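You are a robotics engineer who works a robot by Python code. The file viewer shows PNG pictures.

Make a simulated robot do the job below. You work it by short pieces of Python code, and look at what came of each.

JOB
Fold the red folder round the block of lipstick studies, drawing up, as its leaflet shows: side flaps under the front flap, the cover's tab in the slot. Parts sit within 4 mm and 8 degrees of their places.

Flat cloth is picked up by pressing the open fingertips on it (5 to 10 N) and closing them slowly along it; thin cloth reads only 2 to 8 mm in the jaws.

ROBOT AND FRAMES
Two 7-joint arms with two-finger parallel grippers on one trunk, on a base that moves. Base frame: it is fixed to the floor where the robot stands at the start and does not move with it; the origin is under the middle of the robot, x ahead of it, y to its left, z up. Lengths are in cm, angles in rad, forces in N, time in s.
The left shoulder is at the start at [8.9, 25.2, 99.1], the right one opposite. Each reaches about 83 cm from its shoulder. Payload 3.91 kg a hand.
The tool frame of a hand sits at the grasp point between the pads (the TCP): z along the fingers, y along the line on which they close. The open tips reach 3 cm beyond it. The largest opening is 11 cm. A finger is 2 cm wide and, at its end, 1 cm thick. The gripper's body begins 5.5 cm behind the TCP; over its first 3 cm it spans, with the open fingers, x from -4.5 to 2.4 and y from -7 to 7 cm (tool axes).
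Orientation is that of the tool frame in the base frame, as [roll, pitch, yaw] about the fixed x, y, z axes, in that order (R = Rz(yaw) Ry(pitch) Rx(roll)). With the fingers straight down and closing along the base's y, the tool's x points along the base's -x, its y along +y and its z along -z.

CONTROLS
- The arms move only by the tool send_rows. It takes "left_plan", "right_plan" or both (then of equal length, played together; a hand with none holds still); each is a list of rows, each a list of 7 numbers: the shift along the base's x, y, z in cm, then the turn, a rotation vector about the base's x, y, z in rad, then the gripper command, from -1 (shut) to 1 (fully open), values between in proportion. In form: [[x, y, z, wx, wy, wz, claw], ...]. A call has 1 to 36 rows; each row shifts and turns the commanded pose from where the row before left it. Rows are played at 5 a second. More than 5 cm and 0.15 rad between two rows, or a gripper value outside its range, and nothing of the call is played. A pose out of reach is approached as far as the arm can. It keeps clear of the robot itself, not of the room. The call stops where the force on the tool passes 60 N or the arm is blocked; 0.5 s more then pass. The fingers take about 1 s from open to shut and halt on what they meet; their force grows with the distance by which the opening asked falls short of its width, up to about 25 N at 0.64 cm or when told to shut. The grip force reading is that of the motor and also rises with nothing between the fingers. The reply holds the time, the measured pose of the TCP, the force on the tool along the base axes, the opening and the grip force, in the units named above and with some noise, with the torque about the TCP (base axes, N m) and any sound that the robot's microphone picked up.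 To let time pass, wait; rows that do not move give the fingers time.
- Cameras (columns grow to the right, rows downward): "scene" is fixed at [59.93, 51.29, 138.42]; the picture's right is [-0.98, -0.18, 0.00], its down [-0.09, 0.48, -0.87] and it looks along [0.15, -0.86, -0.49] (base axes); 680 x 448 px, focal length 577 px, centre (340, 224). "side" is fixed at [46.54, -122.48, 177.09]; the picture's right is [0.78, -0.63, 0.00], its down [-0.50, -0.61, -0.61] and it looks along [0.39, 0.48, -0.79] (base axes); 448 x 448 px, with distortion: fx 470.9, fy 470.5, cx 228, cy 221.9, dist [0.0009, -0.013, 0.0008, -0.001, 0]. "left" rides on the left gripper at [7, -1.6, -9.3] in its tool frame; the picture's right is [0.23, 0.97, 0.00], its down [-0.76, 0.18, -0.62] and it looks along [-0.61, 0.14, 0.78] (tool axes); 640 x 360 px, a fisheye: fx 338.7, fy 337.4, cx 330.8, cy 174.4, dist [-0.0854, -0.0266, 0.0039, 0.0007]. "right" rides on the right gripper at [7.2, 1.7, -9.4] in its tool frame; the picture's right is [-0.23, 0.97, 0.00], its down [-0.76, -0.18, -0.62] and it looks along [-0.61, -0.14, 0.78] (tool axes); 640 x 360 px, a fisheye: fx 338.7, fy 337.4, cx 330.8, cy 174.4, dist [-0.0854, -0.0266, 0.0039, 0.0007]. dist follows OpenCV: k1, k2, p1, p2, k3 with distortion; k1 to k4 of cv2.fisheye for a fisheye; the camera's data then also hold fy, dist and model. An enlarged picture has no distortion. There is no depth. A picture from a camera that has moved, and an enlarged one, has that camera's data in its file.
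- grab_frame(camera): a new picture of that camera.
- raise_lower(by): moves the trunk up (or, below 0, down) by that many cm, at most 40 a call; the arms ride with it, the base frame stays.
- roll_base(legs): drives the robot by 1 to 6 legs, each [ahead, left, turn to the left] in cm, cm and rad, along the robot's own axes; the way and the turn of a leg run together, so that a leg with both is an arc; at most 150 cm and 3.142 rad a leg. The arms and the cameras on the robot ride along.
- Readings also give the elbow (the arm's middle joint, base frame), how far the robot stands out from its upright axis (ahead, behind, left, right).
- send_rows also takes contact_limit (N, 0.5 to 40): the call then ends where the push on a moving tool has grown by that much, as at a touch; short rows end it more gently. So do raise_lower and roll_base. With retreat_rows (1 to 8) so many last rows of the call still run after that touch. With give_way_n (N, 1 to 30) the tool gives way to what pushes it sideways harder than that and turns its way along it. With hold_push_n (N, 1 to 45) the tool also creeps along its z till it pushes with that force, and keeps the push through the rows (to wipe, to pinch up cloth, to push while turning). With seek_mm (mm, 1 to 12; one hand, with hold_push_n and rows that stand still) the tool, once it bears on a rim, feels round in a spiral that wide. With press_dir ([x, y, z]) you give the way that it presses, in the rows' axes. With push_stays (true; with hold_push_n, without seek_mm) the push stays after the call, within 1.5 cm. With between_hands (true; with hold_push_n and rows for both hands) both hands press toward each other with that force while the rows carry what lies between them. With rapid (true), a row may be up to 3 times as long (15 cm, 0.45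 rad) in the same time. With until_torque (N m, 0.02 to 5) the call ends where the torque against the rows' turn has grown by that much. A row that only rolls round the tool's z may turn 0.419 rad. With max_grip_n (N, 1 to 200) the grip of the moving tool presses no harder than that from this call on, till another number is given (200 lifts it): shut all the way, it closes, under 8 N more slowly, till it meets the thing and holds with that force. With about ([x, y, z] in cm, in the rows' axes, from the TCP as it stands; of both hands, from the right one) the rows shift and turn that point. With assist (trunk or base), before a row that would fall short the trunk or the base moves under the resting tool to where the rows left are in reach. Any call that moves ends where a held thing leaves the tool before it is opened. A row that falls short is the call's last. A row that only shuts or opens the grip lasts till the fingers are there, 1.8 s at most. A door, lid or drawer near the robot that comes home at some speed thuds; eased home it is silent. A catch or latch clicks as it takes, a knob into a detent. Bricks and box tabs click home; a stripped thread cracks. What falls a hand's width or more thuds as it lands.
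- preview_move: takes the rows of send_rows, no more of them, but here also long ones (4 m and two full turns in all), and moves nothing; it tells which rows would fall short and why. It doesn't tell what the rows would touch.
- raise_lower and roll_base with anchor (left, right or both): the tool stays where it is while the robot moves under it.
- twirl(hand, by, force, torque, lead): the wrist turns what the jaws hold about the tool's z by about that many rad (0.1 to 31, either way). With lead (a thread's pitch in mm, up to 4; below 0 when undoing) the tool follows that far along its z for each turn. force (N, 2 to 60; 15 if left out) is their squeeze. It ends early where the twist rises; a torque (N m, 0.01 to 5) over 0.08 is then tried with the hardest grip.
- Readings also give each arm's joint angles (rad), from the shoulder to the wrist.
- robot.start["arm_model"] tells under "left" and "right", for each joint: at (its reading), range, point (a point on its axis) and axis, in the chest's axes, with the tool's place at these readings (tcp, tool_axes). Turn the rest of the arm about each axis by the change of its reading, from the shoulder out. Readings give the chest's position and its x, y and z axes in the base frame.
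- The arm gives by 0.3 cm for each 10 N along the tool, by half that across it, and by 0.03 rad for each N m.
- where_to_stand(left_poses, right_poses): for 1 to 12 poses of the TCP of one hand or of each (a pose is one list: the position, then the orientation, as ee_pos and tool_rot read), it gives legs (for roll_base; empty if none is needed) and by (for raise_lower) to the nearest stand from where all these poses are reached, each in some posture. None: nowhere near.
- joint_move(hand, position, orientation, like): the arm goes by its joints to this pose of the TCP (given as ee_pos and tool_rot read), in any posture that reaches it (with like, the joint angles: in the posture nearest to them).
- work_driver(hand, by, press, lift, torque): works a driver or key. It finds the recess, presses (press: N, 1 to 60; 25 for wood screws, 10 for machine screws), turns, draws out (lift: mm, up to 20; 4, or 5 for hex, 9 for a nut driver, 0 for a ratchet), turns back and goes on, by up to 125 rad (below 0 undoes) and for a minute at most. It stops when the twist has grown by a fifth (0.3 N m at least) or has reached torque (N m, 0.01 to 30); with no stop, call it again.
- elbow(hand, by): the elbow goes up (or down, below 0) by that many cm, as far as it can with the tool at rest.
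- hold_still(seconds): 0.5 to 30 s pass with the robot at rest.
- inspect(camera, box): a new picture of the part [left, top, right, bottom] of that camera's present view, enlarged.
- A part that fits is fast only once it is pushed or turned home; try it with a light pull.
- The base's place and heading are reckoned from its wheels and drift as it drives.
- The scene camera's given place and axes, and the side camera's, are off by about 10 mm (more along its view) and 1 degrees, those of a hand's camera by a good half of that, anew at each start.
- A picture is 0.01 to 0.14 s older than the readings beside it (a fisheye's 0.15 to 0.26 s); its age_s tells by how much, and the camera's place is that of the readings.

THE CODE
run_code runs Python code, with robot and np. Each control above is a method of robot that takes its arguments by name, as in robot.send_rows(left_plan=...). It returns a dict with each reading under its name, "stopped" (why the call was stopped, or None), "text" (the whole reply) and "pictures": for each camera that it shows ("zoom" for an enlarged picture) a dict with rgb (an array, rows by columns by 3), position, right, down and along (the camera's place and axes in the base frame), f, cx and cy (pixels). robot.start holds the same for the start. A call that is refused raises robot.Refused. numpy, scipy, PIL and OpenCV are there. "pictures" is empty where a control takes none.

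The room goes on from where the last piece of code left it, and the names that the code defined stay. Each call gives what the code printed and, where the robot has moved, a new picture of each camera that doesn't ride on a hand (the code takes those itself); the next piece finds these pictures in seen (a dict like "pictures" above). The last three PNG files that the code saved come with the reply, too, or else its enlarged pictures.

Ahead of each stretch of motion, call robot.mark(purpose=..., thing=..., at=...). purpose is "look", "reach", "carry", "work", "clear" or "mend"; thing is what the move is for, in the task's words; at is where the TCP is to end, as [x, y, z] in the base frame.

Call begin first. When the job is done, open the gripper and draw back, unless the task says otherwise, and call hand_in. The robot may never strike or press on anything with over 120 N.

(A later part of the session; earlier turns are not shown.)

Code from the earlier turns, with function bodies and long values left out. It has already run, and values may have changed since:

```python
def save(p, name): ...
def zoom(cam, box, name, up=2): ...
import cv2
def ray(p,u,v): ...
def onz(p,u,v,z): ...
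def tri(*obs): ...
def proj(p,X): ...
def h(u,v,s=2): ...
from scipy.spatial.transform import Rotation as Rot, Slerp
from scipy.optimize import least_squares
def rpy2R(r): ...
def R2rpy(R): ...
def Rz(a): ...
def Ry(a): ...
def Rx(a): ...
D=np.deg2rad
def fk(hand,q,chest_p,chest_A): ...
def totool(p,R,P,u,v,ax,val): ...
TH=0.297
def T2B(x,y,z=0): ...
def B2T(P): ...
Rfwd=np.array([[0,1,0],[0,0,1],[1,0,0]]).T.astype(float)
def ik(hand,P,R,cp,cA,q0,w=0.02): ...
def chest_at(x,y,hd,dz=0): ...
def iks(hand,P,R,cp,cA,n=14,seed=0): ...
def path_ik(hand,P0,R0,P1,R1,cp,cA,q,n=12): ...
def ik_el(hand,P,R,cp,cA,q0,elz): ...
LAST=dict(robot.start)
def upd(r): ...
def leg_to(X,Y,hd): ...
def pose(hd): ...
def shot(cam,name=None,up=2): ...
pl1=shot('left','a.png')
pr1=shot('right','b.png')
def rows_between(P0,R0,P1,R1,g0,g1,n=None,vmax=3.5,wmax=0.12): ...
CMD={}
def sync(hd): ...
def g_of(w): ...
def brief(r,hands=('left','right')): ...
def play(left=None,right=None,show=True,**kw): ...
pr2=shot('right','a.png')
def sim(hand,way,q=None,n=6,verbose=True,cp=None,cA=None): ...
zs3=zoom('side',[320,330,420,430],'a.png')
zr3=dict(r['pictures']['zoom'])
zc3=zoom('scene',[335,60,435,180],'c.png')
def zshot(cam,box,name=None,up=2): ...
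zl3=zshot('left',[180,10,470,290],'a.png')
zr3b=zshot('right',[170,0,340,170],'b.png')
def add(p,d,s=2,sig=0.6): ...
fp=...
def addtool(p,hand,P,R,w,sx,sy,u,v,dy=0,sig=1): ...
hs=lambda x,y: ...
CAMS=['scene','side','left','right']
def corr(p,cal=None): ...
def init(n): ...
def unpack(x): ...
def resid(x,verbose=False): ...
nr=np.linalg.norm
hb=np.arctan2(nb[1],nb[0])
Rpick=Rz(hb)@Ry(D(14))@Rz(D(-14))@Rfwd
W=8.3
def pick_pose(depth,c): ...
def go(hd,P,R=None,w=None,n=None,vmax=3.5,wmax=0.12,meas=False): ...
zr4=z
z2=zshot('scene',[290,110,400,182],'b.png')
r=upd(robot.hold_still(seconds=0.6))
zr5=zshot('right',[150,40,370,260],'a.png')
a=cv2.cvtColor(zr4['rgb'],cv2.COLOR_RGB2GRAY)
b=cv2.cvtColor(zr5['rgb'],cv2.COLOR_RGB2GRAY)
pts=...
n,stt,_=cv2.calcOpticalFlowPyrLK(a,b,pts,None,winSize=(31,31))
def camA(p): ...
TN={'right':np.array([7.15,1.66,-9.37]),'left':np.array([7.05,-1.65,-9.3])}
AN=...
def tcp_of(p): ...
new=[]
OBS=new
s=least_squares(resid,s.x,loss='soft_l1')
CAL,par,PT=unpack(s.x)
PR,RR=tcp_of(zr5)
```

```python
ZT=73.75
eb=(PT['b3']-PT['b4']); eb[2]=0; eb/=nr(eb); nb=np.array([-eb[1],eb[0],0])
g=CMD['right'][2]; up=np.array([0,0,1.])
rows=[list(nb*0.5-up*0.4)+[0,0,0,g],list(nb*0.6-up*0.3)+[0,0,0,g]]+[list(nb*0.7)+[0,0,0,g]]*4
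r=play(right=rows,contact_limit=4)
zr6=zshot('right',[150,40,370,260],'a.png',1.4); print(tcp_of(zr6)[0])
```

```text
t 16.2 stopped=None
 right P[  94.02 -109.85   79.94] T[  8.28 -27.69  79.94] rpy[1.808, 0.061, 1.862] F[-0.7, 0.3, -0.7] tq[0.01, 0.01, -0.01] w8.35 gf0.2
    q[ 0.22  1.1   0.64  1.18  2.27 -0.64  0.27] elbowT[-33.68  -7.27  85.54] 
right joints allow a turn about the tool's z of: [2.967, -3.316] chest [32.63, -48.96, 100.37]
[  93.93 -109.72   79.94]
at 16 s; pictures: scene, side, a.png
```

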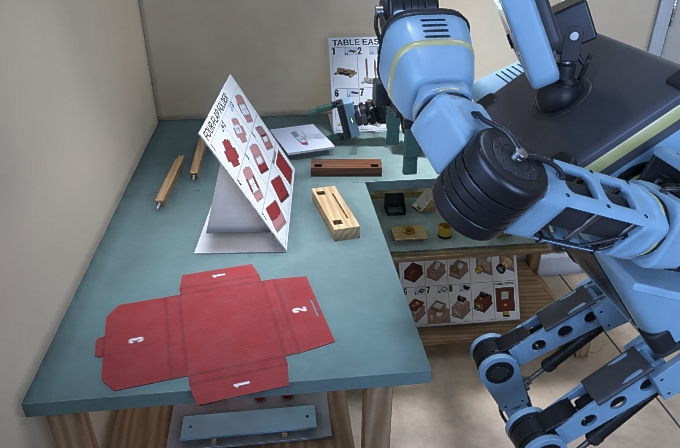

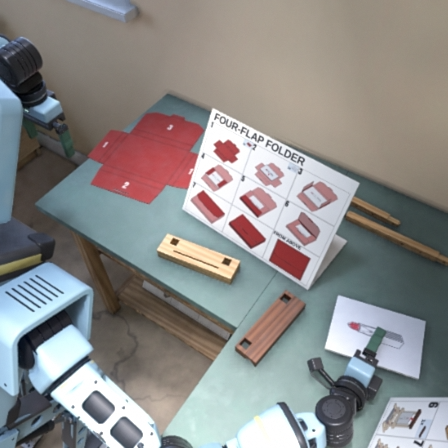

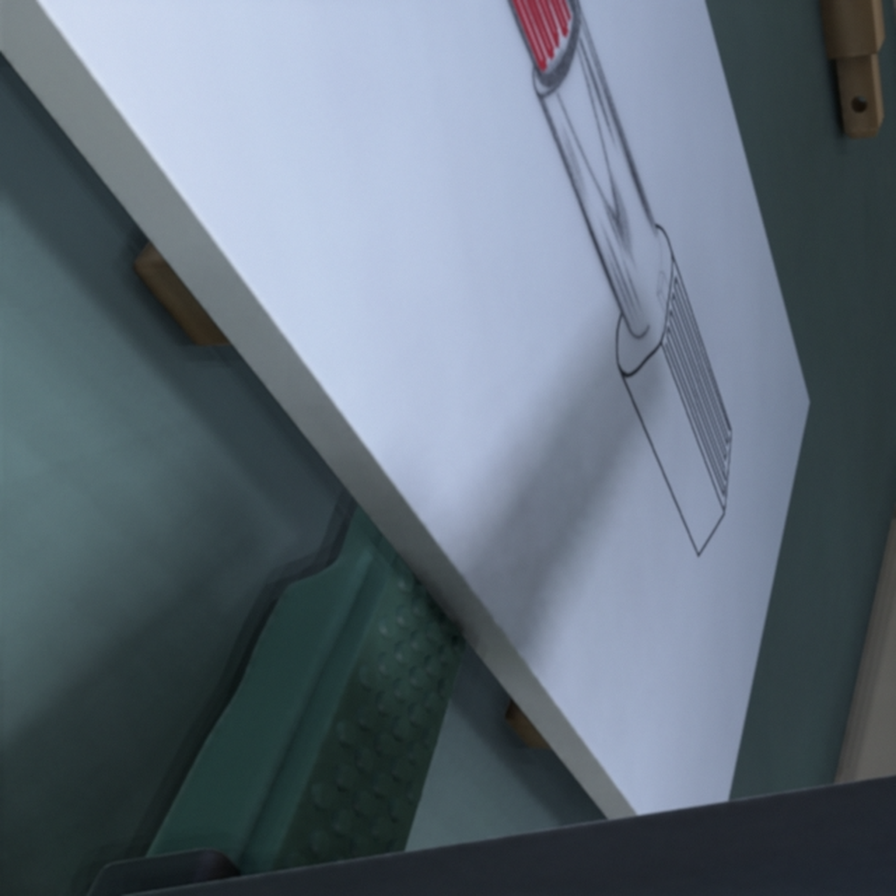

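```python
g=CMD['right'][2]
gs=np.linspace(g,-1,10)[1:]
rows=[[0,0,0,0,0,0,x] for x in gs]+[[0,0,0,0,0,0,-1]]*2
r=play(right=rows)
if 0.25<r['right_gripper_width']<0.9:
    robot.mark(purpose='carry',thing='block of lipstick studies',at=[86.0,-27.0,80.0])
    r=play(right=[list(up*1.0-nb*0.2)+[0,0,0,-1],list(up*2-nb*0.6)+[0,0,0,-1],list(up*2.5-nb*1.2-eb*0.5)+[0,0,0,-1],list(up*2-nb*1.2-eb*0.7)+[0,0,0,-1]])
z=shot('right','a.png',1)
z=zshot('scene',[250,70,400,170],'b.png',1.5)
```

```text
t 20.4 stopped=None
 right P[  94.02 -109.78   79.76] T[  8.3  -27.62  79.76] rpy[1.804, 0.062, 1.863] F[-0.7, -1.1, -0.2] tq[-0.05, 0.07, -0.01] w0.65 gf25.3
    q[ 0.23  1.09  0.64  1.17  2.27 -0.65  0.26] elbowT[-33.48  -7.12  85.61] 
right joints allow a turn about the tool's z of: [2.967, -3.316] chest [32.65, -48.97, 100.37]
t 21.7 stopped=None
 right P[  90.72 -110.34   87.28] T[  4.98 -27.19  87.28] rpy[1.806, 0.062, 1.863] F[-0.1, 0.3, -0.8] tq[-0.03, 0.09, 0.02] w0.65 gf24.6
    q[-0.07  1.1   1.01  1.36  2.15 -0.69  0.5 ] elbowT[-37.34  -7.68  88.51] 
right joints allow a turn about the tool's z of: [2.793, -3.665] chest [32.64, -48.97, 100.37]
at 22 s; pictures: scene, side, a.png, b.png
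```

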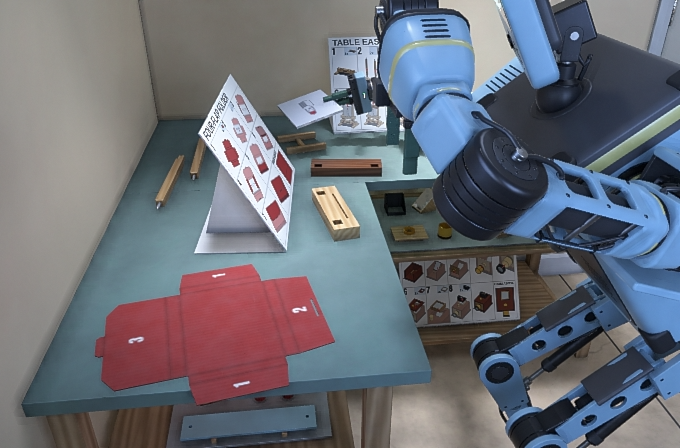

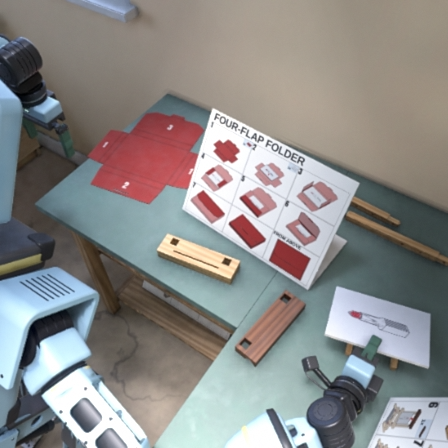

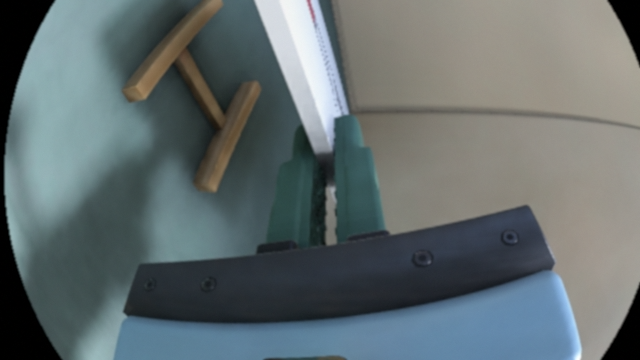

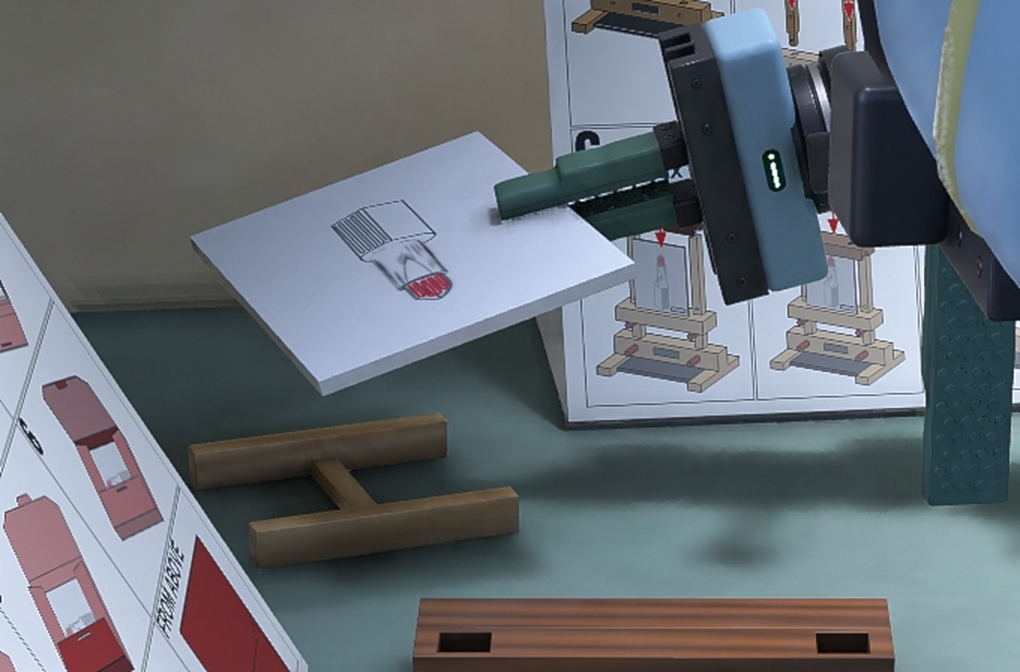

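```python
r=upd(robot.hold_still(seconds=0.5))
zA=zshot('side',[315,270,440,395],'a.png'); zB=zshot('scene',[268,78,358,137],'b.png')
zr7=zshot('right',[220,0,420,200]); PH,RH=tcp_of(zr7); print(PH)
FC=(PT['baseFL']+PT['baseFR']+PT['baseBL']+PT['baseBR'])/4
vv=(PT['baseFL']-PT['baseFR']+PT['baseBL']-PT['baseBR']); FH=np.arctan2(vv[1],vv[0])-np.pi/2; print(FC,B2T(FC),np.rad2deg(FH))
uF=Rz(FH)[:,0]; vF=Rz(FH)[:,1]
def Rpl(a): return Rz(FH)@Ry(D(a))@Rz(D(-14))@Rfwd
for (x,y,hd,dz) in [(-40,60,TH,0),(-40,66,TH,0),(-42,66,TH,8),(-40,62,TH+.17,0),(-40,70,TH-.1,5)]:
    print('stand',x,y,hd,dz)
    q=sim('right',[(T2B(-2,-12,92),Rpick),(T2B(0,20,92),Rpl(20))],verbose=False,n=4)
    cp,cA=chest_at(x,y,hd,dz); P0,R0,_,_=fk('right',q,cp,cA); print('   ',q,B2T(P0))
    Pp=FC-uF*7; 
    q=sim('right',[(Pp+up*10,Rpl(22)),(Pp+up*5,Rpl(20)),(Pp+up*4.5,Rpl(50))],q,cp=cp,cA=cA,n=4)
```

```text
[  90.64 -110.46   87.29]
[ 92.52 -23.47  73.94] [32.12 55.35 73.94] 27.221472921601116
stand -40 60 0.297 0
    [-0.26  1.84  0.96  2.48  0.63 -1.17  2.97] [11.5  28.72 93.34]
    [-1.12  2.54  1.59  1.97  0.23 -1.34  2.97] err 7.01 margin 0.03 elbow [-2.5  18.31 93.87] wrist [ 6.55 47.8  92.63] minz 93.9
    [-1.12  2.54  1.51  1.93  0.21 -1.27  2.97] err 8.72 margin 0.03 elbow [-2.55 18.31 93.65] wrist [ 7.24 47.36 90.04] minz 93.7
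    [-1.1   2.54  1.57  1.88  0.68 -1.32  2.82] err 8.77 margin 0.03 elbow [-2.39 18.31 94.52] wrist [ 9.29 46.82 92.65] minz 93.7
stand -40 66 0.297 0
    [-0.26  1.84  0.96  2.48  0.63 -1.17  2.97] [11.5  34.72 93.34]
    [-1.12  2.54  1.58  1.93  0.23 -1.38  2.97] err 2.57 margin 0.03 elbow [-2.51 24.31 93.87] wrist [ 7.68 53.42 92.37] minz 93.9
    [-1.12  2.54  1.5   1.89  0.21 -1.31  2.97] err 5.49 margin 0.03 elbow [-2.55 24.31 93.63] wrist [ 8.47 52.86 89.59] minz 93.6
    [-1.09  2.54  1.57  1.82  0.69 -1.36  2.78] err 4.08 margin 0.03 elbow [-2.37 24.31 94.68] wrist [10.89 52.11 92.62] minz 93.6
stand -42 66 0.297 8
    [-0.26  1.84  0.96  2.48  0.63 -1.17  2.97] [  9.5   34.72 101.34]
    [-1.12  2.54  1.46  1.8   0.24 -1.2   2.97] err 6.31 margin 0.03 elbow [ -4.58  24.3  101.51] wrist [ 8.45 51.68 95.75] minz 101.5
    [-1.12  2.54  1.39  1.76  0.24 -1.12  2.97] err 9.50 margin 0.03 elbow [ -4.64  24.27 101.31] wrist [ 9.14 50.68 93.21] minz 101.3
    [-1.12  2.54  1.41  1.73  0.61 -1.16  2.86] err 7.38 margin 0.03 elbow [ -4.62  24.28 101.36] wrist [ 9.95 50.39 93.7 ] minz 101.3
stand -40 62 0.46699999999999997 0
    [-0.26  1.84  0.96  2.48  0.63 -1.17  2.97] [16.05 39.88 93.34]
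    [-1.12  2.46  1.61  1.99  0.26 -1.56  2.97] err 3.39 margin 0.03 elbow [ 3.13 25.   94.18] wrist [ 8.77 55.34 93.44] minz 94.2
    [-1.12  2.46  1.53  1.95  0.24 -1.48  2.97] err 6.65 margin 0.03 elbow [ 3.09 24.99 93.93] wrist [ 9.69 54.94 90.46] minz 93.9
    [-1.11  2.53  1.59  1.82  0.69 -1.54  2.89] err 4.48 margin 0.03 elbow [ 3.99 26.99 94.36] wrist [12.75 56.53 92.56] minz 93.9
stand -40 70 0.19699999999999998 5
    [-0.26  1.84  0.96  2.48  0.63 -1.17  2.97] [ 8.12 33.73 98.34]
    [-1.12  2.54  1.49  1.87  0.21 -1.18  2.97] err 4.70 margin 0.03 elbow [-6.91 24.78 98.59] wrist [ 7.39 51.74 93.96] minz 98.6
    [-1.12  2.54  1.42  1.82  0.21 -1.1   2.97] err 7.65 margin 0.03 elbow [-6.97 24.76 98.38] wrist [ 8.02 50.83 91.41] minz 98.4
    [-1.12  2.54  1.48  1.78  0.63 -1.17  2.76] err 6.03 margin 0.03 elbow [-6.92 24.77 98.56] wrist [ 9.45 50.39 93.2 ] minz 98.3
at 22 s; pictures: scene, side, a.png, b.png
```

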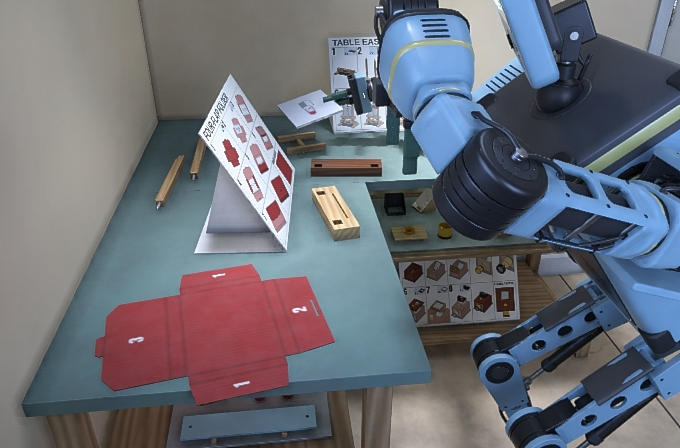

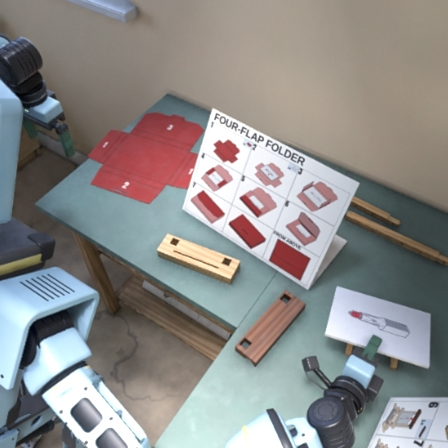

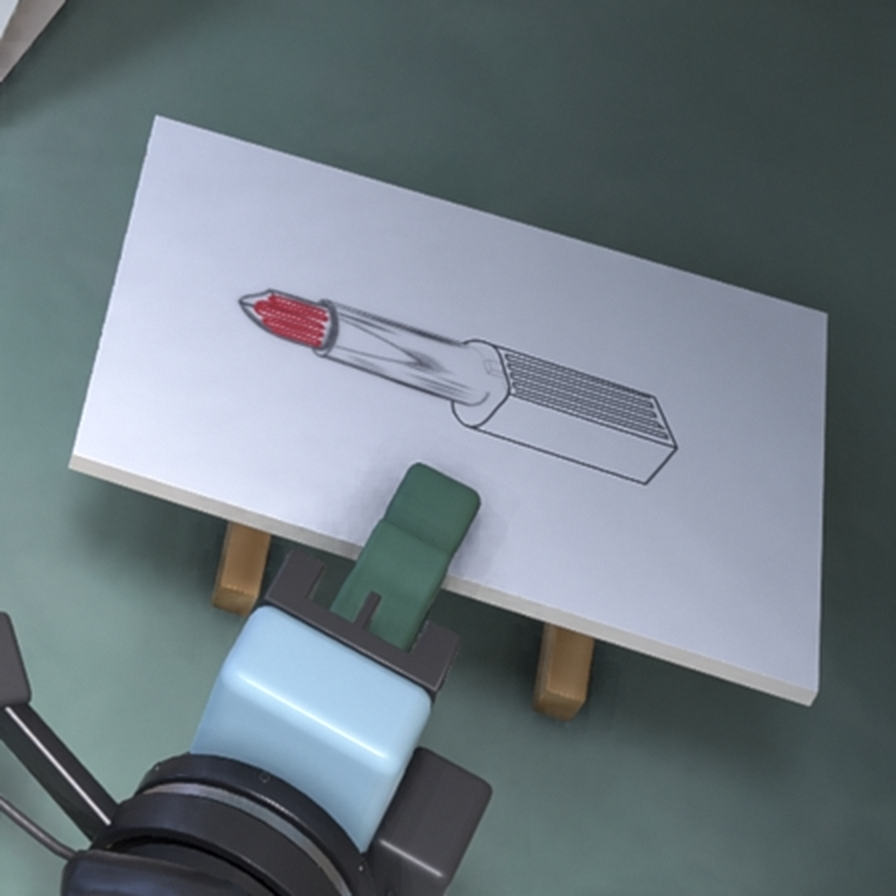

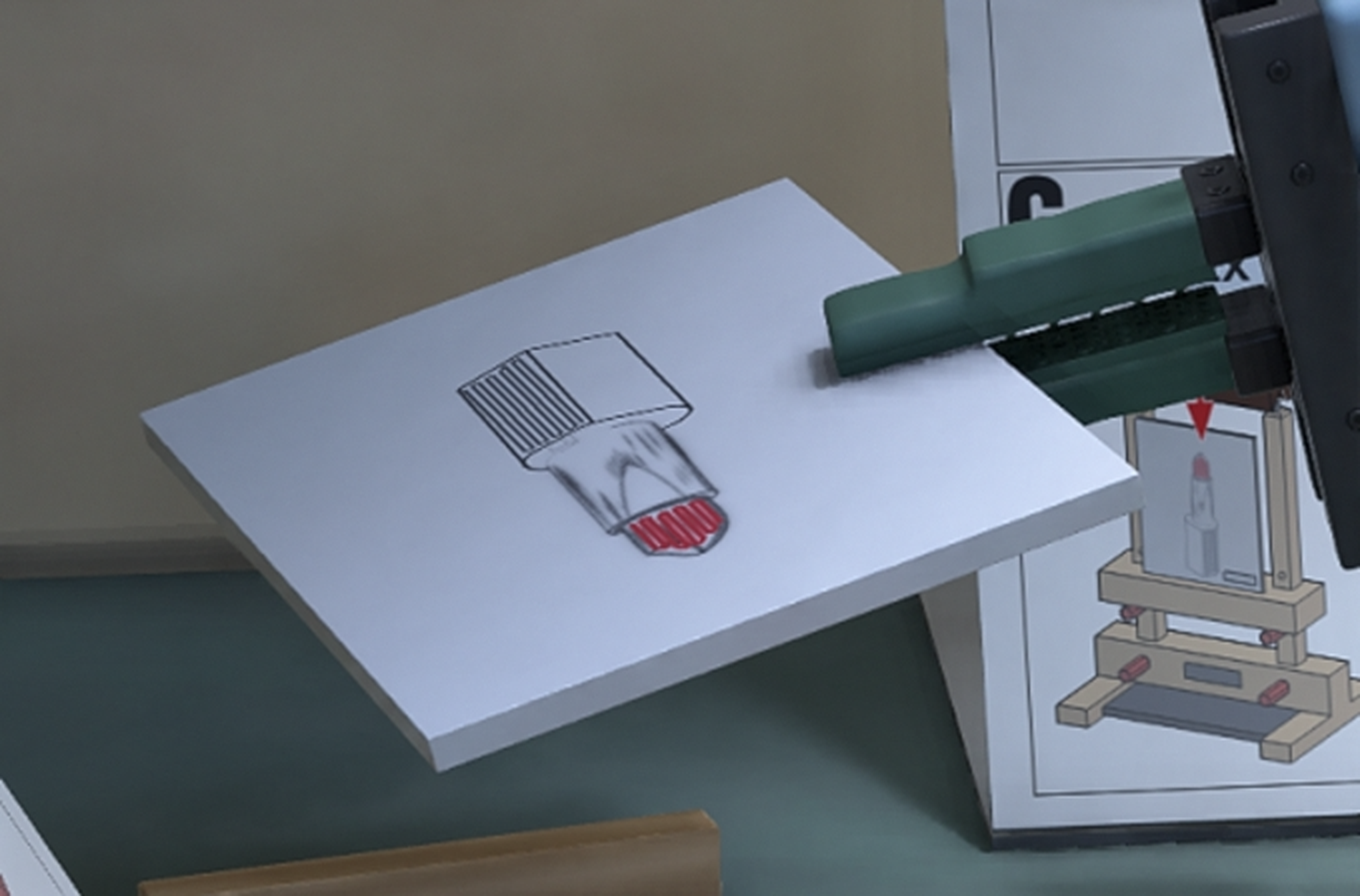

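```python
BL_,BW_,BT_=20.36,14.05,0.66
# block frame: x across (near->far), y along (to the left), z up; origin at centre of the bottom face
def bc(sx,sy,top=1): return np.array([sx*BW_/2,sy*BL_/2,BT_*top])
ob=[(zA,bc(1,1),(155,115)),(zA,bc(1,-1),(828,314)),(zA,bc(-1,-1),(819,690)),(zA,bc(-1,1),(73,455)),(zA,bc(-1,1,0),(68,469)),(zA,bc(-1,-1,0),(811,705)),
(zB,bc(1,1),(430,740)),(zB,bc(1,-1),(139,414)),(zB,bc(-1,-1),(785,177)),(zB,bc(-1,1),(1137,474)),(zB,bc(1,1,0),(439,771)),(zB,bc(-1,1,0),(1146,504))]
def fit_rigid(ob,P0,R0,extra=None):
    def f(x):
        R=Rot.from_rotvec(x[3:]).as_matrix()@R0
        e=[proj(corr(p),P0+x[:3]+R@X)[0]-h(*uv) for p,X,uv in ob]
        return np.r_[np.concatenate(e),[] if extra is None else extra(P0+x[:3],R)]
    s_=least_squares(f,np.zeros(6),loss='soft_l1'); print('res',np.round(s_.fun,1))
    return P0+s_.x[:3],Rot.from_rotvec(s_.x[3:]).as_matrix()@R0
R0=Rz(hb)@Ry(D(14)); Pb,Rb=fit_rigid(ob,PH+R0@[7,0,0],R0)
print(Pb,np.rad2deg(R2rpy(Rb))); tB=RH.T@(Pb-PH); RB=RH.T@Rb; print(tB,'\n',RB); print('tcp in block',Rb.T@(PH-Pb))
print(nr(PT['b1']-PT['b2']),nr(PT['b3']-PT['b4']),nr(PT['b2']-PT['b3']),nr(PT['b1']-PT['b4']))
for (x,y,hd,dz) in [(-40,68,TH,0),(-40,76,TH,0),(-40,72,TH,8),(-40,76,TH-.2,0)]:
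    print('stand',x,y,hd,dz)
    q=sim('right',[(T2B(-3,-18,92),Rpick)],verbose=False,n=4)
    cp,cA=chest_at(x,y,hd,dz); P0,R0,_,_=fk('right',q,cp,cA); print('   ',q,B2T(P0))
    Pp=FC-uF*7; 
    q=sim('right',[(T2B(12,30,95),Rpl(18)),(T2B(19,50,90),Rpl(22)),(Pp+up*6,Rpl(22)),(Pp+up*4.5,Rpl(50))],q,cp=cp,cA=cA,n=5)
```

```text
res [ 0.1  0.1  0.5  0.1  0.7  0.1 -0.3 -2.1 -0.1 -1.8  0.6 -0.2  0.8 -0.6  0.9 -0.2 -0.6  0.6  0.  -0.   1.2  0.2 -0.5  1.4]
[  97.21 -107.59   85.2 ] [-0.04 14.04 30.63]
[ 0.99 -0.32  7.4 ] 
 [[ 0.25  0.97 -0.  ]
 [-0.    0.    1.  ]
 [ 0.97 -0.25  0.  ]]
tcp in block [-7.41  0.87  0.3 ]
20.30614867470827 20.31701247448604 14.072984586187399 14.154689493813816
stand -40 68 0.297 0
    [-0.39  0.83  1.36  1.9   1.94 -0.67  0.87] [-3.93  1.16 91.93]
    [-0.15  1.58  0.84  2.45  0.43 -1.01  2.82] err 0.00 margin 0.07 elbow [-27.83   9.55  99.57] wrist [ -6.07  31.41 100.69] minz 88.1
    [-1.1   2.36  1.67  2.23  0.28 -1.55  2.97] err 0.00 margin 0.03 elbow [-5.64 21.47 95.38] wrist [ 1.37 51.49 96.9 ] minz 95.4
    [-1.12  2.54  1.52  1.88  0.23 -1.33  2.97] err 3.84 margin 0.03 elbow [-2.54 26.31 93.67] wrist [ 8.84 54.76 89.98] minz 93.7
    [-1.09  2.54  1.57  1.8   0.7  -1.37  2.76] err 2.55 margin 0.03 elbow [-2.36 26.31 94.73] wrist [11.53 53.8  92.6 ] minz 93.7
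stand -40 76 0.297 0
    [-0.39  0.83  1.36  1.9   1.94 -0.67  0.87] [-3.93  9.16 91.93]
    [-0.18  1.37  0.96  2.3   0.64 -0.81  2.45] err 0.00 margin 0.21 elbow [-33.11  17.72  94.86] wrist [ -6.07  31.42 100.69] minz 89.8
    [-1.    2.1   1.57  2.27  0.31 -1.32  2.97] err 0.00 margin 0.03 elbow [-11.77  23.57  97.84] wrist [ 1.37 51.49 96.9 ] minz 97.8
    [-1.12  2.33  1.5   1.94  0.22 -1.2   2.97] err 3.10 margin 0.03 elbow [-6.51 28.67 94.36] wrist [ 8.66 55.11 89.46] minz 94.4
    [-1.04  2.42  1.51  1.79  0.74 -1.29  2.71] err 1.24 margin 0.03 elbow [-4.3  31.05 96.17] wrist [12.75 56.53 92.56] minz 94.3
stand -40 72 0.297 8
    [-0.39  0.83  1.36  1.9   1.94 -0.67  0.87] [-3.93  5.16 99.93]
    [ 0.45  0.96  0.28  2.36  0.41 -0.97  2.19] err 0.00 margin 0.15 elbow [-31.6   19.03  88.54] wrist [ -6.07  31.42 100.69] minz 88.5
    [ 1.01  0.44 -0.47  2.2  -0.14 -1.35  2.17] err 0.00 margin 0.14 elbow [-17.16  33.81  79.66] wrist [ 1.37 51.49 96.9 ] minz 79.7
    [ 1.02  0.3  -0.58  1.8  -0.34 -1.04  2.3 ] err 0.00 margin 0.38 elbow [-16.58  38.48  78.19] wrist [ 7.6  55.6  86.84] minz 78.2
    [ 1.22  0.25 -0.57  1.68  0.02 -1.5   2.03] err 0.00 margin 0.50 elbow [-10.94  40.27  81.28] wrist [12.75 56.53 92.56] minz 78.7
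stand -40 76 0.09699999999999998 0
    [-0.39  0.83  1.36  1.9   1.94 -0.67  0.87] [-17.93   3.32  91.93]
    [-0.35  1.82  0.97  2.17  0.45 -0.69  2.85] err 0.00 margin 0.15 elbow [-32.98  16.58 103.56] wrist [ -6.07  31.41 100.69] minz 90.2
    [-0.95  2.41  1.51  2.08  0.34 -1.24  2.97] err 0.00 margin 0.03 elbow [-13.9   24.72  98.71] wrist [ 1.37 51.49 96.9 ] minz 98.7
    [-1.12  2.54  1.49  1.82  0.19 -1.05  2.97] err 3.57 margin 0.03 elbow [-11.59  27.7   93.58] wrist [ 6.43 52.26 88.61] minz 93.6
    [-1.09  2.54  1.57  1.76  0.73 -1.15  2.58] err 5.92 margin 0.03 elbow [-11.39  27.67  94.75] wrist [ 8.67 51.02 92.46] minz 93.6
at 22 s; pictures: none, as the robot has not moved
```

```python
for (x,y,hd,dz) in [(-40,64,TH,8),(-40,68,TH,8),(-40,68,TH,11),(-40,72,TH,8),(-38,68,TH,8)]:
    print('stand',x,y,hd,dz)
    q=np.array(LAST['right_joint angles'])
    cp,cA=chest_at(x,y,hd,dz); P0,R0,_,_=fk('right',q,cp,cA); print('   ',q,B2T(P0))
    Pp=FC-uF*7; 
    q=sim('right',[(T2B(8,28,90),Rpl(16)),(T2B(17,49,86),Rpl(18)),(Pp+up*6,Rpl(20)),(Pp+up*3.5,Rpl(14)),(Pp+up*4.5,Rpl(50))],q,cp=cp,cA=cA,n=5)
```

```text
stand -40 64 0.297 8
    [-0.07  1.1   1.    1.36  2.15 -0.69  0.5 ] [  3.91 -12.23  95.41]
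    [ 0.33  0.79  0.12  2.48  0.06 -0.94  2.28] err 0.62 margin 0.03 elbow [-35.05  14.87  84.14] wrist [-9.79 29.09 94.74] minz 81.3
    [ 0.86  0.21 -0.55  2.15 -0.47 -1.22  2.17] err 0.00 margin 0.03 elbow [-21.23  33.43  75.65] wrist [-1.07 50.42 91.69] minz 75.6
    [ 1.01  0.06 -0.59  1.7  -0.55 -1.03  2.29] err 0.00 margin 0.44 elbow [-16.54  38.34  77.04] wrist [ 7.37 55.56 86.24] minz 75.8
    [ 0.95  0.06 -0.59  1.62 -0.73 -0.86  2.46] err 0.00 margin 0.47 elbow [-18.24  38.33  76.28] wrist [ 6.81 55.46 81.9 ] minz 76.3
    [ 1.2  -0.02 -0.53  1.57 -0.21 -1.51  1.97] err 0.00 margin 0.38 elbow [-11.05  41.03  80.48] wrist [12.75 56.53 92.56] minz 76.8
stand -40 68 0.297 8
    [-0.07  1.1   1.    1.36  2.15 -0.69  0.5 ] [ 3.91 -8.23 95.41]
    [ 0.35  0.52  0.36  2.45  0.36 -0.93  1.82] err 0.00 margin 0.07 elbow [-36.39  25.27  79.18] wrist [-10.25  29.38  95.08] minz 79.2
    [ 0.72  0.03 -0.28  2.19 -0.37 -1.07  1.83] err 0.00 margin 0.07 elbow [-25.31  42.69  74.21] wrist [-1.07 50.42 91.69] minz 74.2
    [ 0.88 -0.09 -0.3   1.75 -0.5  -0.87  1.95] err 0.00 margin 0.31 elbow [-20.27  46.69  75.75] wrist [ 7.37 55.56 86.24] minz 74.4
    [ 0.82 -0.11 -0.28  1.68 -0.63 -0.65  2.07] err 0.00 margin 0.29 elbow [-22.16  47.17  75.22] wrist [ 6.82 55.46 81.9 ] minz 75.2
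    [ 1.09 -0.16 -0.26  1.63 -0.34 -1.45  1.69] err 0.00 margin 0.25 elbow [-13.89  48.68  79.09] wrist [12.75 56.53 92.56] minz 75.6
stand -40 68 0.297 11
    [-0.07  1.1   1.    1.36  2.15 -0.69  0.5 ] [ 3.91 -8.23 98.41]
    [ 0.32  0.42  0.35  2.4   0.36 -0.85  1.7 ] err 0.00 margin 0.12 elbow [-37.55  28.32  80.71] wrist [-10.25  29.38  95.08] minz 80.7
    [ 0.64 -0.1  -0.19  2.14 -0.36 -0.91  1.7 ] err 0.00 margin 0.12 elbow [-28.01  46.76  77.09] wrist [-1.07 50.42 91.69] minz 76.8
    [ 0.82 -0.22 -0.17  1.69 -0.53 -0.71  1.82] err 0.00 margin 0.18 elbow [-22.19  50.59  78.87] wrist [ 7.37 55.56 86.24] minz 77.3
    [ 0.77 -0.25 -0.12  1.6  -0.64 -0.47  1.92] err 0.00 margin 0.15 elbow [-23.61  51.35  78.7 ] wrist [ 6.82 55.46 81.9 ] minz 78.7
    [ 1.03 -0.28 -0.12  1.59 -0.45 -1.32  1.58] err 0.00 margin 0.12 elbow [-15.92  52.34  81.92] wrist [12.75 56.53 92.56] minz 78.8
stand -40 72 0.297 8
    [-0.07  1.1   1.    1.36  2.15 -0.69  0.5 ] [ 3.91 -4.23 95.41]
    [ 0.27  0.62  0.46  2.37  0.49 -0.83  1.82] err 0.00 margin 0.14 elbow [-37.86  26.29  81.63] wrist [-10.25  29.38  95.08] minz 81.6
    [ 0.71  0.14 -0.21  2.22 -0.25 -1.06  1.85] err 0.00 margin 0.12 elbow [-25.5   42.82  74.42] wrist [-1.07 50.42 91.69] minz 74.4
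    [ 0.87  0.   -0.27  1.8  -0.39 -0.87  1.93] err 0.00 margin 0.37 elbow [-20.4   47.45  75.47] wrist [ 7.37 55.56 86.24] minz 74.5
    [ 0.81 -0.02 -0.24  1.72 -0.51 -0.64  2.03] err 0.00 margin 0.38 elbow [-22.37  48.24  74.9 ] wrist [ 6.82 55.46 81.9 ] minz 74.9
    [ 1.09 -0.04 -0.25  1.68 -0.23 -1.47  1.7 ] err 0.00 margin 0.36 elbow [-13.72  48.89  78.65] wrist [12.75 56.53 92.56] minz 75.3
stand -38 68 0.297 8
    [-0.07  1.1   1.    1.36  2.15 -0.69  0.5 ] [ 5.91 -8.23 95.41]
    [ 0.15  0.75  0.36  2.48  0.23 -0.82  2.14] err 0.39 margin 0.03 elbow [-37.51  19.42  84.79] wrist [-10.    29.13  94.87] minz 83.6
    [ 0.84  0.41 -0.57  2.26 -0.39 -1.25  2.29] err 0.50 margin 0.03 elbow [-20.09  30.87  77.24] wrist [-1.07 50.42 91.69] minz 77.2
    [ 0.99  0.24 -0.64  1.83 -0.47 -1.08  2.36] err 0.00 margin 0.34 elbow [-15.33  36.65  77.3 ] wrist [ 7.37 55.56 86.24] minz 77.0
    [ 0.93  0.23 -0.64  1.75 -0.65 -0.91  2.52] err 0.00 margin 0.48 elbow [-17.24  36.9   76.44] wrist [ 6.82 55.46 81.9 ] minz 76.4
    [ 1.19  0.16 -0.6   1.72 -0.07 -1.56  2.06] err 0.00 margin 0.45 elbow [-9.54 39.06 80.28] wrist [12.75 56.53 92.56] minz 77.1
at 22 s; pictures: none, as the robot has not moved
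```

```python
robot.mark(purpose='carry',thing='block of lipstick studies',at=[86.0,-26.0,80.0])
r=upd(robot.raise_lower(by=8)); brief(r); print(r['chest axes'],r['trunk travel left (down, up)'],r['stands out'])
P,R=pose('right'); far=[B2T(P+R@(tB+RB@bc(1,sy))) for sy in(1,-1)]; print(far)
if max(f[0] for f in far)<22.5 and min(f[2] for f in far)>89:
    g=T2B(-40,68); r=upd(robot.roll_base(legs=[leg_to(g[0],g[1],TH)])); brief(r); print(r['robot x, y, heading'])
```

```text
t 23.7 stopped=None
 left P[ 65.11 -33.42 113.6 ] T[  3.    53.86 113.6 ] rpy[3.14, -0.007, -2.833] F[0.1, 0.3, 0.6] tq[0.01, 0.0, 0.0] w10.99 gf0.1
    q[ 2.47  0.28 -1.18  1.62  1.96 -2.01  1.49] elbowT[ -2.33  80.8  118.7 ]
 right P[  90.67 -110.48   95.24] T[  4.89 -27.31  95.24] rpy[1.803, 0.061, 1.863] F[0.1, -0.5, -1.1] tq[-0.04, 0.1, -0.03] w0.65 gf24.7
    q[ 0.35  0.96  0.94  1.34  1.69 -0.96  0.65] elbowT[-33.26  -5.36  89.8 ]  chest [31.38, -49.5, 107.84]
[[0.8082, 0.2584, -0.5292], [-0.3043, 0.9526, 0.0003], [0.5042, 0.1608, 0.8485]] [-33.0, 18.4] [48.1, 31.0, 38.9, 81.2]
[array([ 16.4 , -14.94,  92.1 ]), array([ 21.21, -34.72,  92.13])]
t 26.3 stopped=None
 left P[ 59.5  -15.11 113.85] T[  3.    73.01 113.85] rpy[3.14, -0.004, -2.851] F[-0.4, 1.2, 0.8] tq[-0.03, 0.0, -0.01] w10.99 gf0.0
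    q[ 2.47  0.28 -1.18  1.62  1.96 -2.01  1.49] elbowT[ -1.34 100.11 118.54]
 right P[ 83.92 -92.43  95.27] T[ 3.72 -8.07 95.27] rpy[1.807, 0.061, 1.846] F[1.5, -0.6, -0.6] tq[-0.01, 0.11, -0.02] w0.65 gf25.0
    q[ 0.35  0.97  0.94  1.34  1.69 -0.96  0.65] elbowT[-34.44  14.13  89.71]  chest [25.47, -30.38, 107.86]
[19.91, -32.52, 0.293]
at 26 s; pictures: scene, side
```

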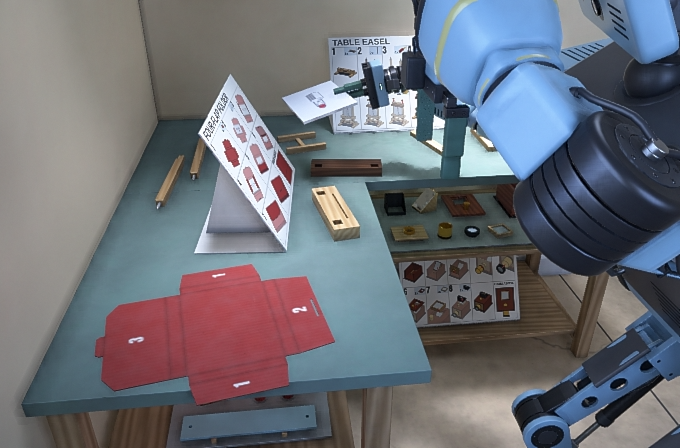

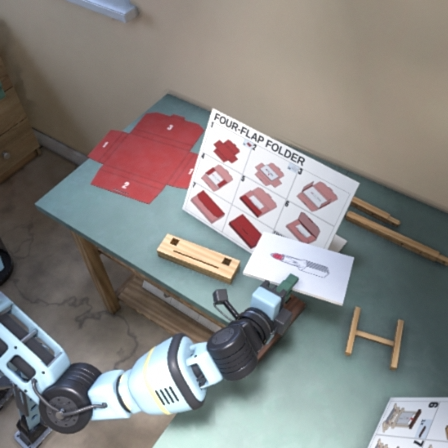

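```python
r=upd(robot.hold_still(seconds=0.5))
sync('left');sync('right')
zl8=zshot('left',[130,20,400,290],'a.png')
pp=corr(zl8)
for k in fp: print(k,np.round((proj(pp,PT[k])[0]+.5)*2-.5))
Pp=FC-uF*7.4+vF*0.87
way=[(T2B(8,26,92),Rpl(17)),(T2B(16,48,88),Rpl(20)),(Pp+up*8,Rpl(22))]
q=sim('right',way+[(Pp+up*5.7,Rpl(22)),(Pp+up*4.5,Rpl(50))],n=5)
```

```text
frontL [679. 307.]
frontR [193. 282.]
baseFL [724. 497.]
baseFR [238. 476.]
baseBL [747. 756.]
baseBR [335. 739.]
sideLF [862. 521.]
sideLB [867. 749.]
sideRF [100. 485.]
covL1 [762. 897.]
covL2 [714. 919.]
covR2 [450. 910.]
covR1 [390. 883.]
    [ 0.43  0.44  0.45  2.4   0.52 -1.09  1.61] err 0.00 margin 0.11 elbow [-33.52  27.68  77.21] wrist [-10.16  27.4   97.38] minz 77.2
    [ 0.7  -0.01 -0.21  2.23 -0.29 -1.17  1.71] err 0.00 margin 0.09 elbow [-24.77  44.21  74.29] wrist [-1.86 49.45 94.3 ] minz 74.1
    [ 0.85 -0.15 -0.27  1.76 -0.47 -0.95  1.85] err 0.00 margin 0.25 elbow [-20.09  48.77  76.26] wrist [ 7.05 56.39 88.84] minz 74.5
    [ 0.83 -0.14 -0.27  1.72 -0.49 -0.89  1.88] err 0.00 margin 0.26 elbow [-20.88  48.62  75.92] wrist [ 7.05 56.39 86.54] minz 75.9
    [ 1.04 -0.2  -0.22  1.6  -0.37 -1.43  1.66] err 0.00 margin 0.20 elbow [-14.8   50.35  79.33] wrist [12.21 57.32 92.56] minz 76.4
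at 27 s; pictures: scene, side, a.png
```

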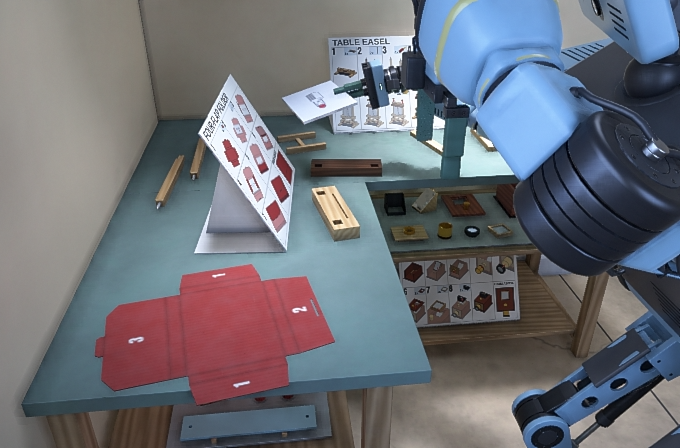

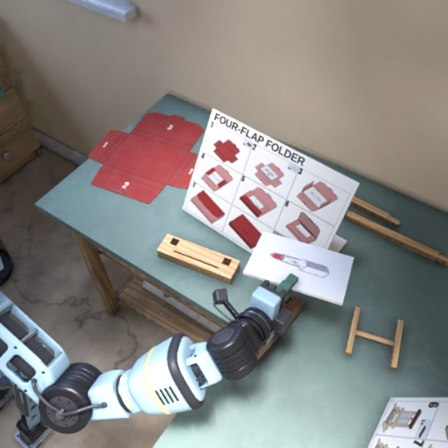

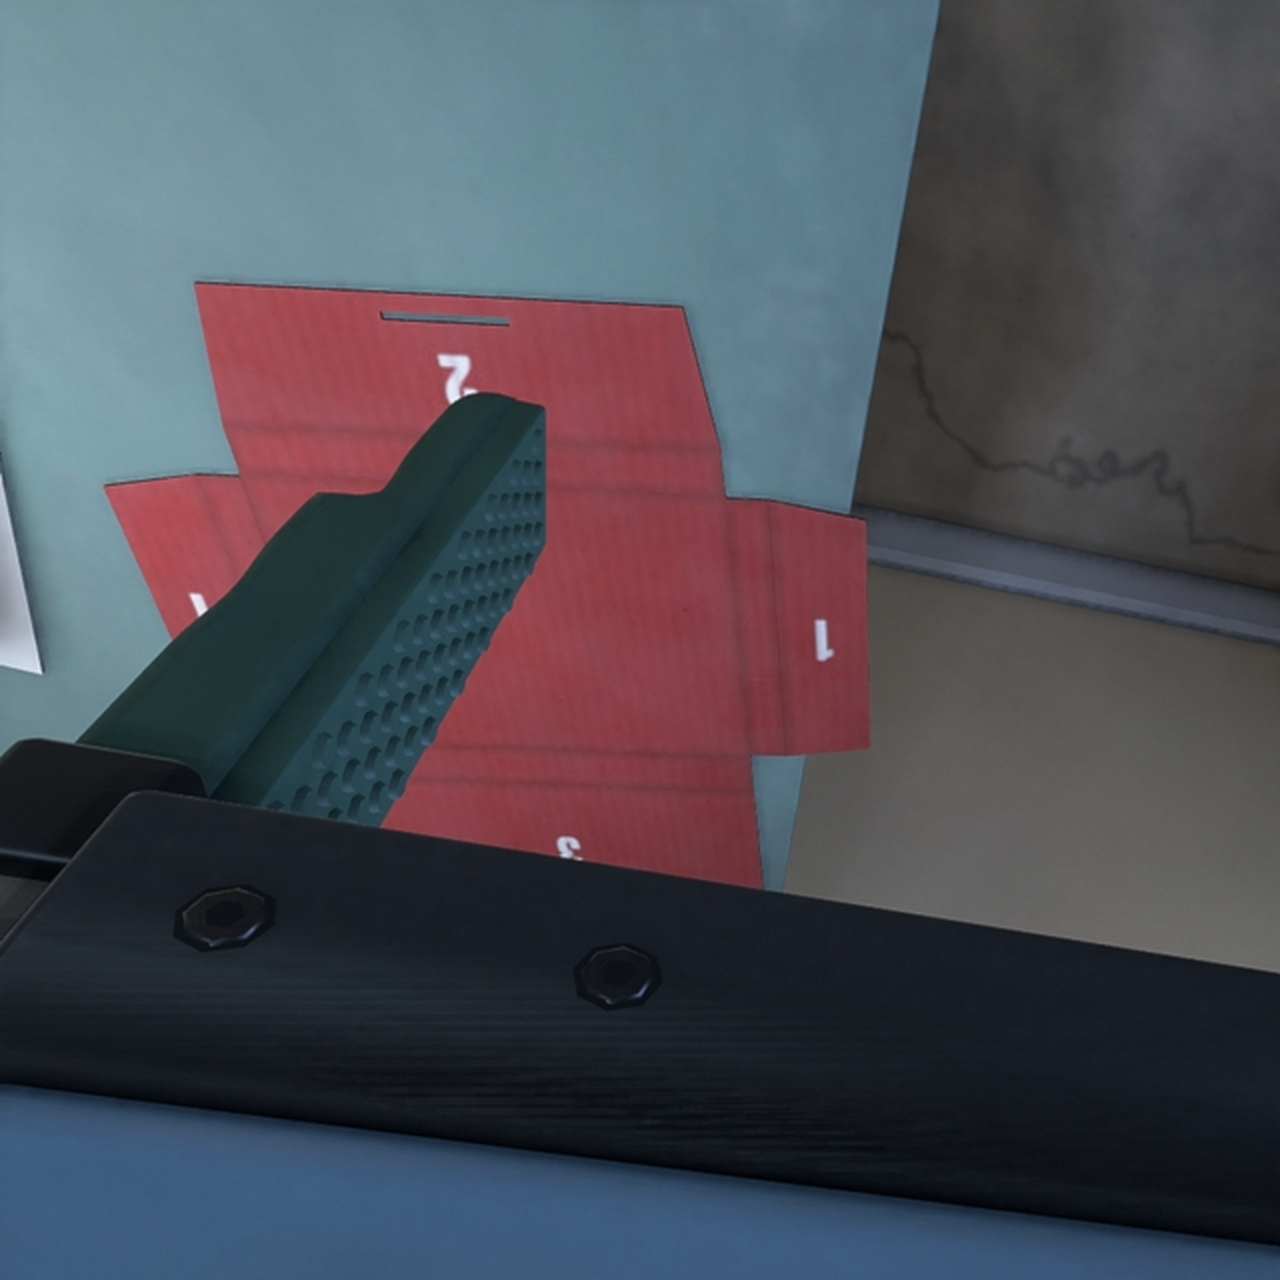

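```python
from scipy.interpolate import PchipInterpolator, CubicSpline
def flow(hd,way,vmax=3.5,wmax=0.11,n=None,ease=True,spline=True):
    P0,R0,g0=CMD[hd]; Ps=[P0];Rs=[R0];gs=[g0]
    for wp in way:
        Ps.append(np.array(wp[0],float)); Rs.append(Rs[-1] if len(wp)<2 or wp[1] is None else wp[1]); gs.append(gs[-1] if len(wp)<3 or wp[2] is None else g_of(wp[2]))
    d=[max(nr(Ps[i+1]-Ps[i])/vmax,nr(Rot.from_matrix(Rs[i+1]@Rs[i].T).as_rotvec())/wmax,1e-3) for i in range(len(way))]
    t=np.r_[0,np.cumsum(d)]
    if n is None: n=int(np.ceil(t[-1]))+(2 if ease else 0)
    wts=np.ones(n)
    if ease and n>=5: wts[0]=wts[-1]=0.35; wts[1]=wts[-2]=0.75
    elif ease and n>=3: wts[0]=wts[-1]=0.6
    ts=np.clip(np.r_[0,np.cumsum(wts)]/wts.sum()*t[-1],0,t[-1])
    PP=PchipInterpolator(t,np.array(Ps))(ts) if spline else np.stack([np.interp(ts,t,np.array(Ps)[:,k]) for k in range(3)],1)
    RR_=Slerp(t,Rot.from_matrix(Rs))(ts); G=np.interp(ts,t,gs)
    return [list(PP[i+1]-PP[i])+list((RR_[i+1]*RR_[i].inv()).as_rotvec())+[G[i+1]] for i in range(n)]
def prev(left=None,right=None):
    a={}
    if left is not None: a['left_plan']=[[float(x) for x in r] for r in left]
    if right is not None: a['right_plan']=[[float(x) for x in r] for r in right]
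    return robot.preview_move(**a)['text']
rows=flow('right',way); print(len(rows)); t=prev(right=rows); print(t)
if t.startswith('every'):
    r=play(right=rows); r=upd(robot.hold_still(seconds=0.5)); brief(r,['right'])
```

```text
23
every row is in reach
t 31.9 stopped=None
 right P[ 85.5  -26.16  81.88] T[24.63 54.83 81.88] rpy[1.947, 0.091, 1.819] F[0.2, 0.0, -1.6] tq[-0.05, 0.07, -0.01] w0.65 gf24.6
    q[ 0.89 -0.04 -0.37  1.77 -0.45 -1.01  1.98] elbowT[-18.88  45.67  76.1 ] 
right joints allow a turn about the tool's z of: [0.524, -6.283] chest [25.48, -30.39, 107.83]
t 32.4 stopped=None
 right P[ 85.49 -26.19  81.89] T[24.61 54.81 81.89] rpy[1.947, 0.091, 1.819] F[0.4, -0.5, -1.6] tq[-0.05, 0.06, -0.03] w0.65 gf25.2
    q[ 0.89 -0.04 -0.37  1.77 -0.45 -1.01  1.98] elbowT[-18.88  45.67  76.1 ]  chest [25.48, -30.38, 107.83]
at 32 s; pictures: scene, side
```

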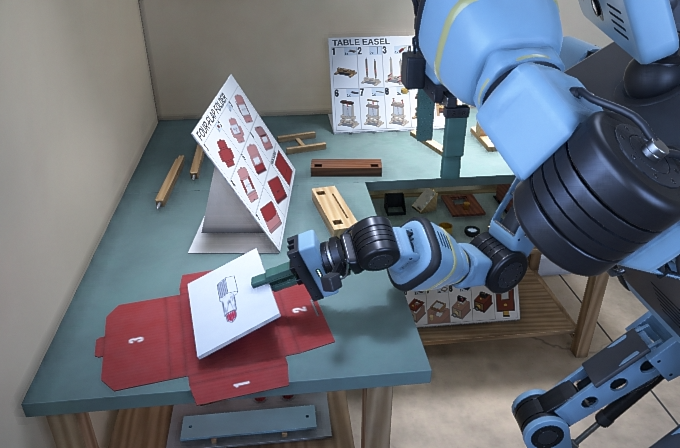

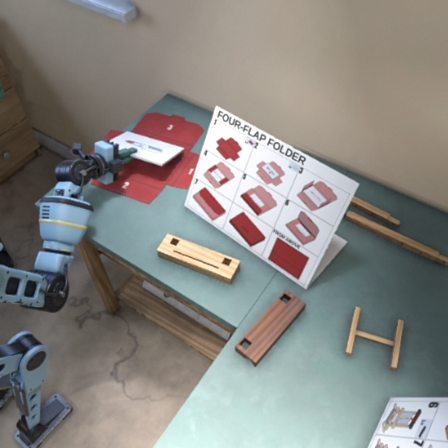

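```python
zs9=zshot('side',[85,100,225,240],'a.png'); zc9=zshot('scene',[150,235,340,360],'b.png')
zca=zshot('scene',[160,60,340,270],'c.png')
zr9=zshot('right',[120,0,440,200]); PH,RH=tcp_of(zr9); print(PH,zr9['rgb'].shape)
for nm,p in(('side',zs9),('scene',zc9)):
    for sx,sy in[(1,1),(1,-1),(-1,-1),(-1,1)]: print(nm,sx,sy,np.round((proj(corr(p),PH+RH@(tB+RB@bc(sx,sy)))[0]+.5)*2-.5))
    for k in ['baseFL','baseBL','baseBR','frontL','sideLF']: print(nm,k,np.round((proj(corr(p),PT[k])[0]+.5)*2-.5))
for k in['leafBL','leafTL','leafTR','leafBR']: print(k,np.round((proj(corr(zca),PT[k])[0]+.5)*2-.5))
```

```text
[ 85.38 -26.19  81.89] (640, 640, 3)
side 1 1 [266. 195.]
side 1 -1 [633. 304.]
side -1 -1 [491. 402.]
side -1 1 [100. 281.]
side baseFL [117. 409.]
side baseBL [284. 213.]
side baseBR [671. 329.]
side frontL [ 34. 538.]
side sideLF [ 16. 362.]
scene 1 1 [341. 868.]
scene 1 -1 [269. 350.]
scene -1 -1 [757.  92.]
scene -1 1 [922. 557.]
scene baseFL [970. 867.]
scene baseBL [ 274. 1006.]
scene baseBR [215. 426.]
scene frontL [1324.  763.]
scene sideLF [ 993. 1074.]
leafBL [837. 811.]
leafTL [461. 312.]
leafTR [598.  62.]
leafBR [872. 464.]
at 32 s; pictures: a.png, b.png, c.png
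```

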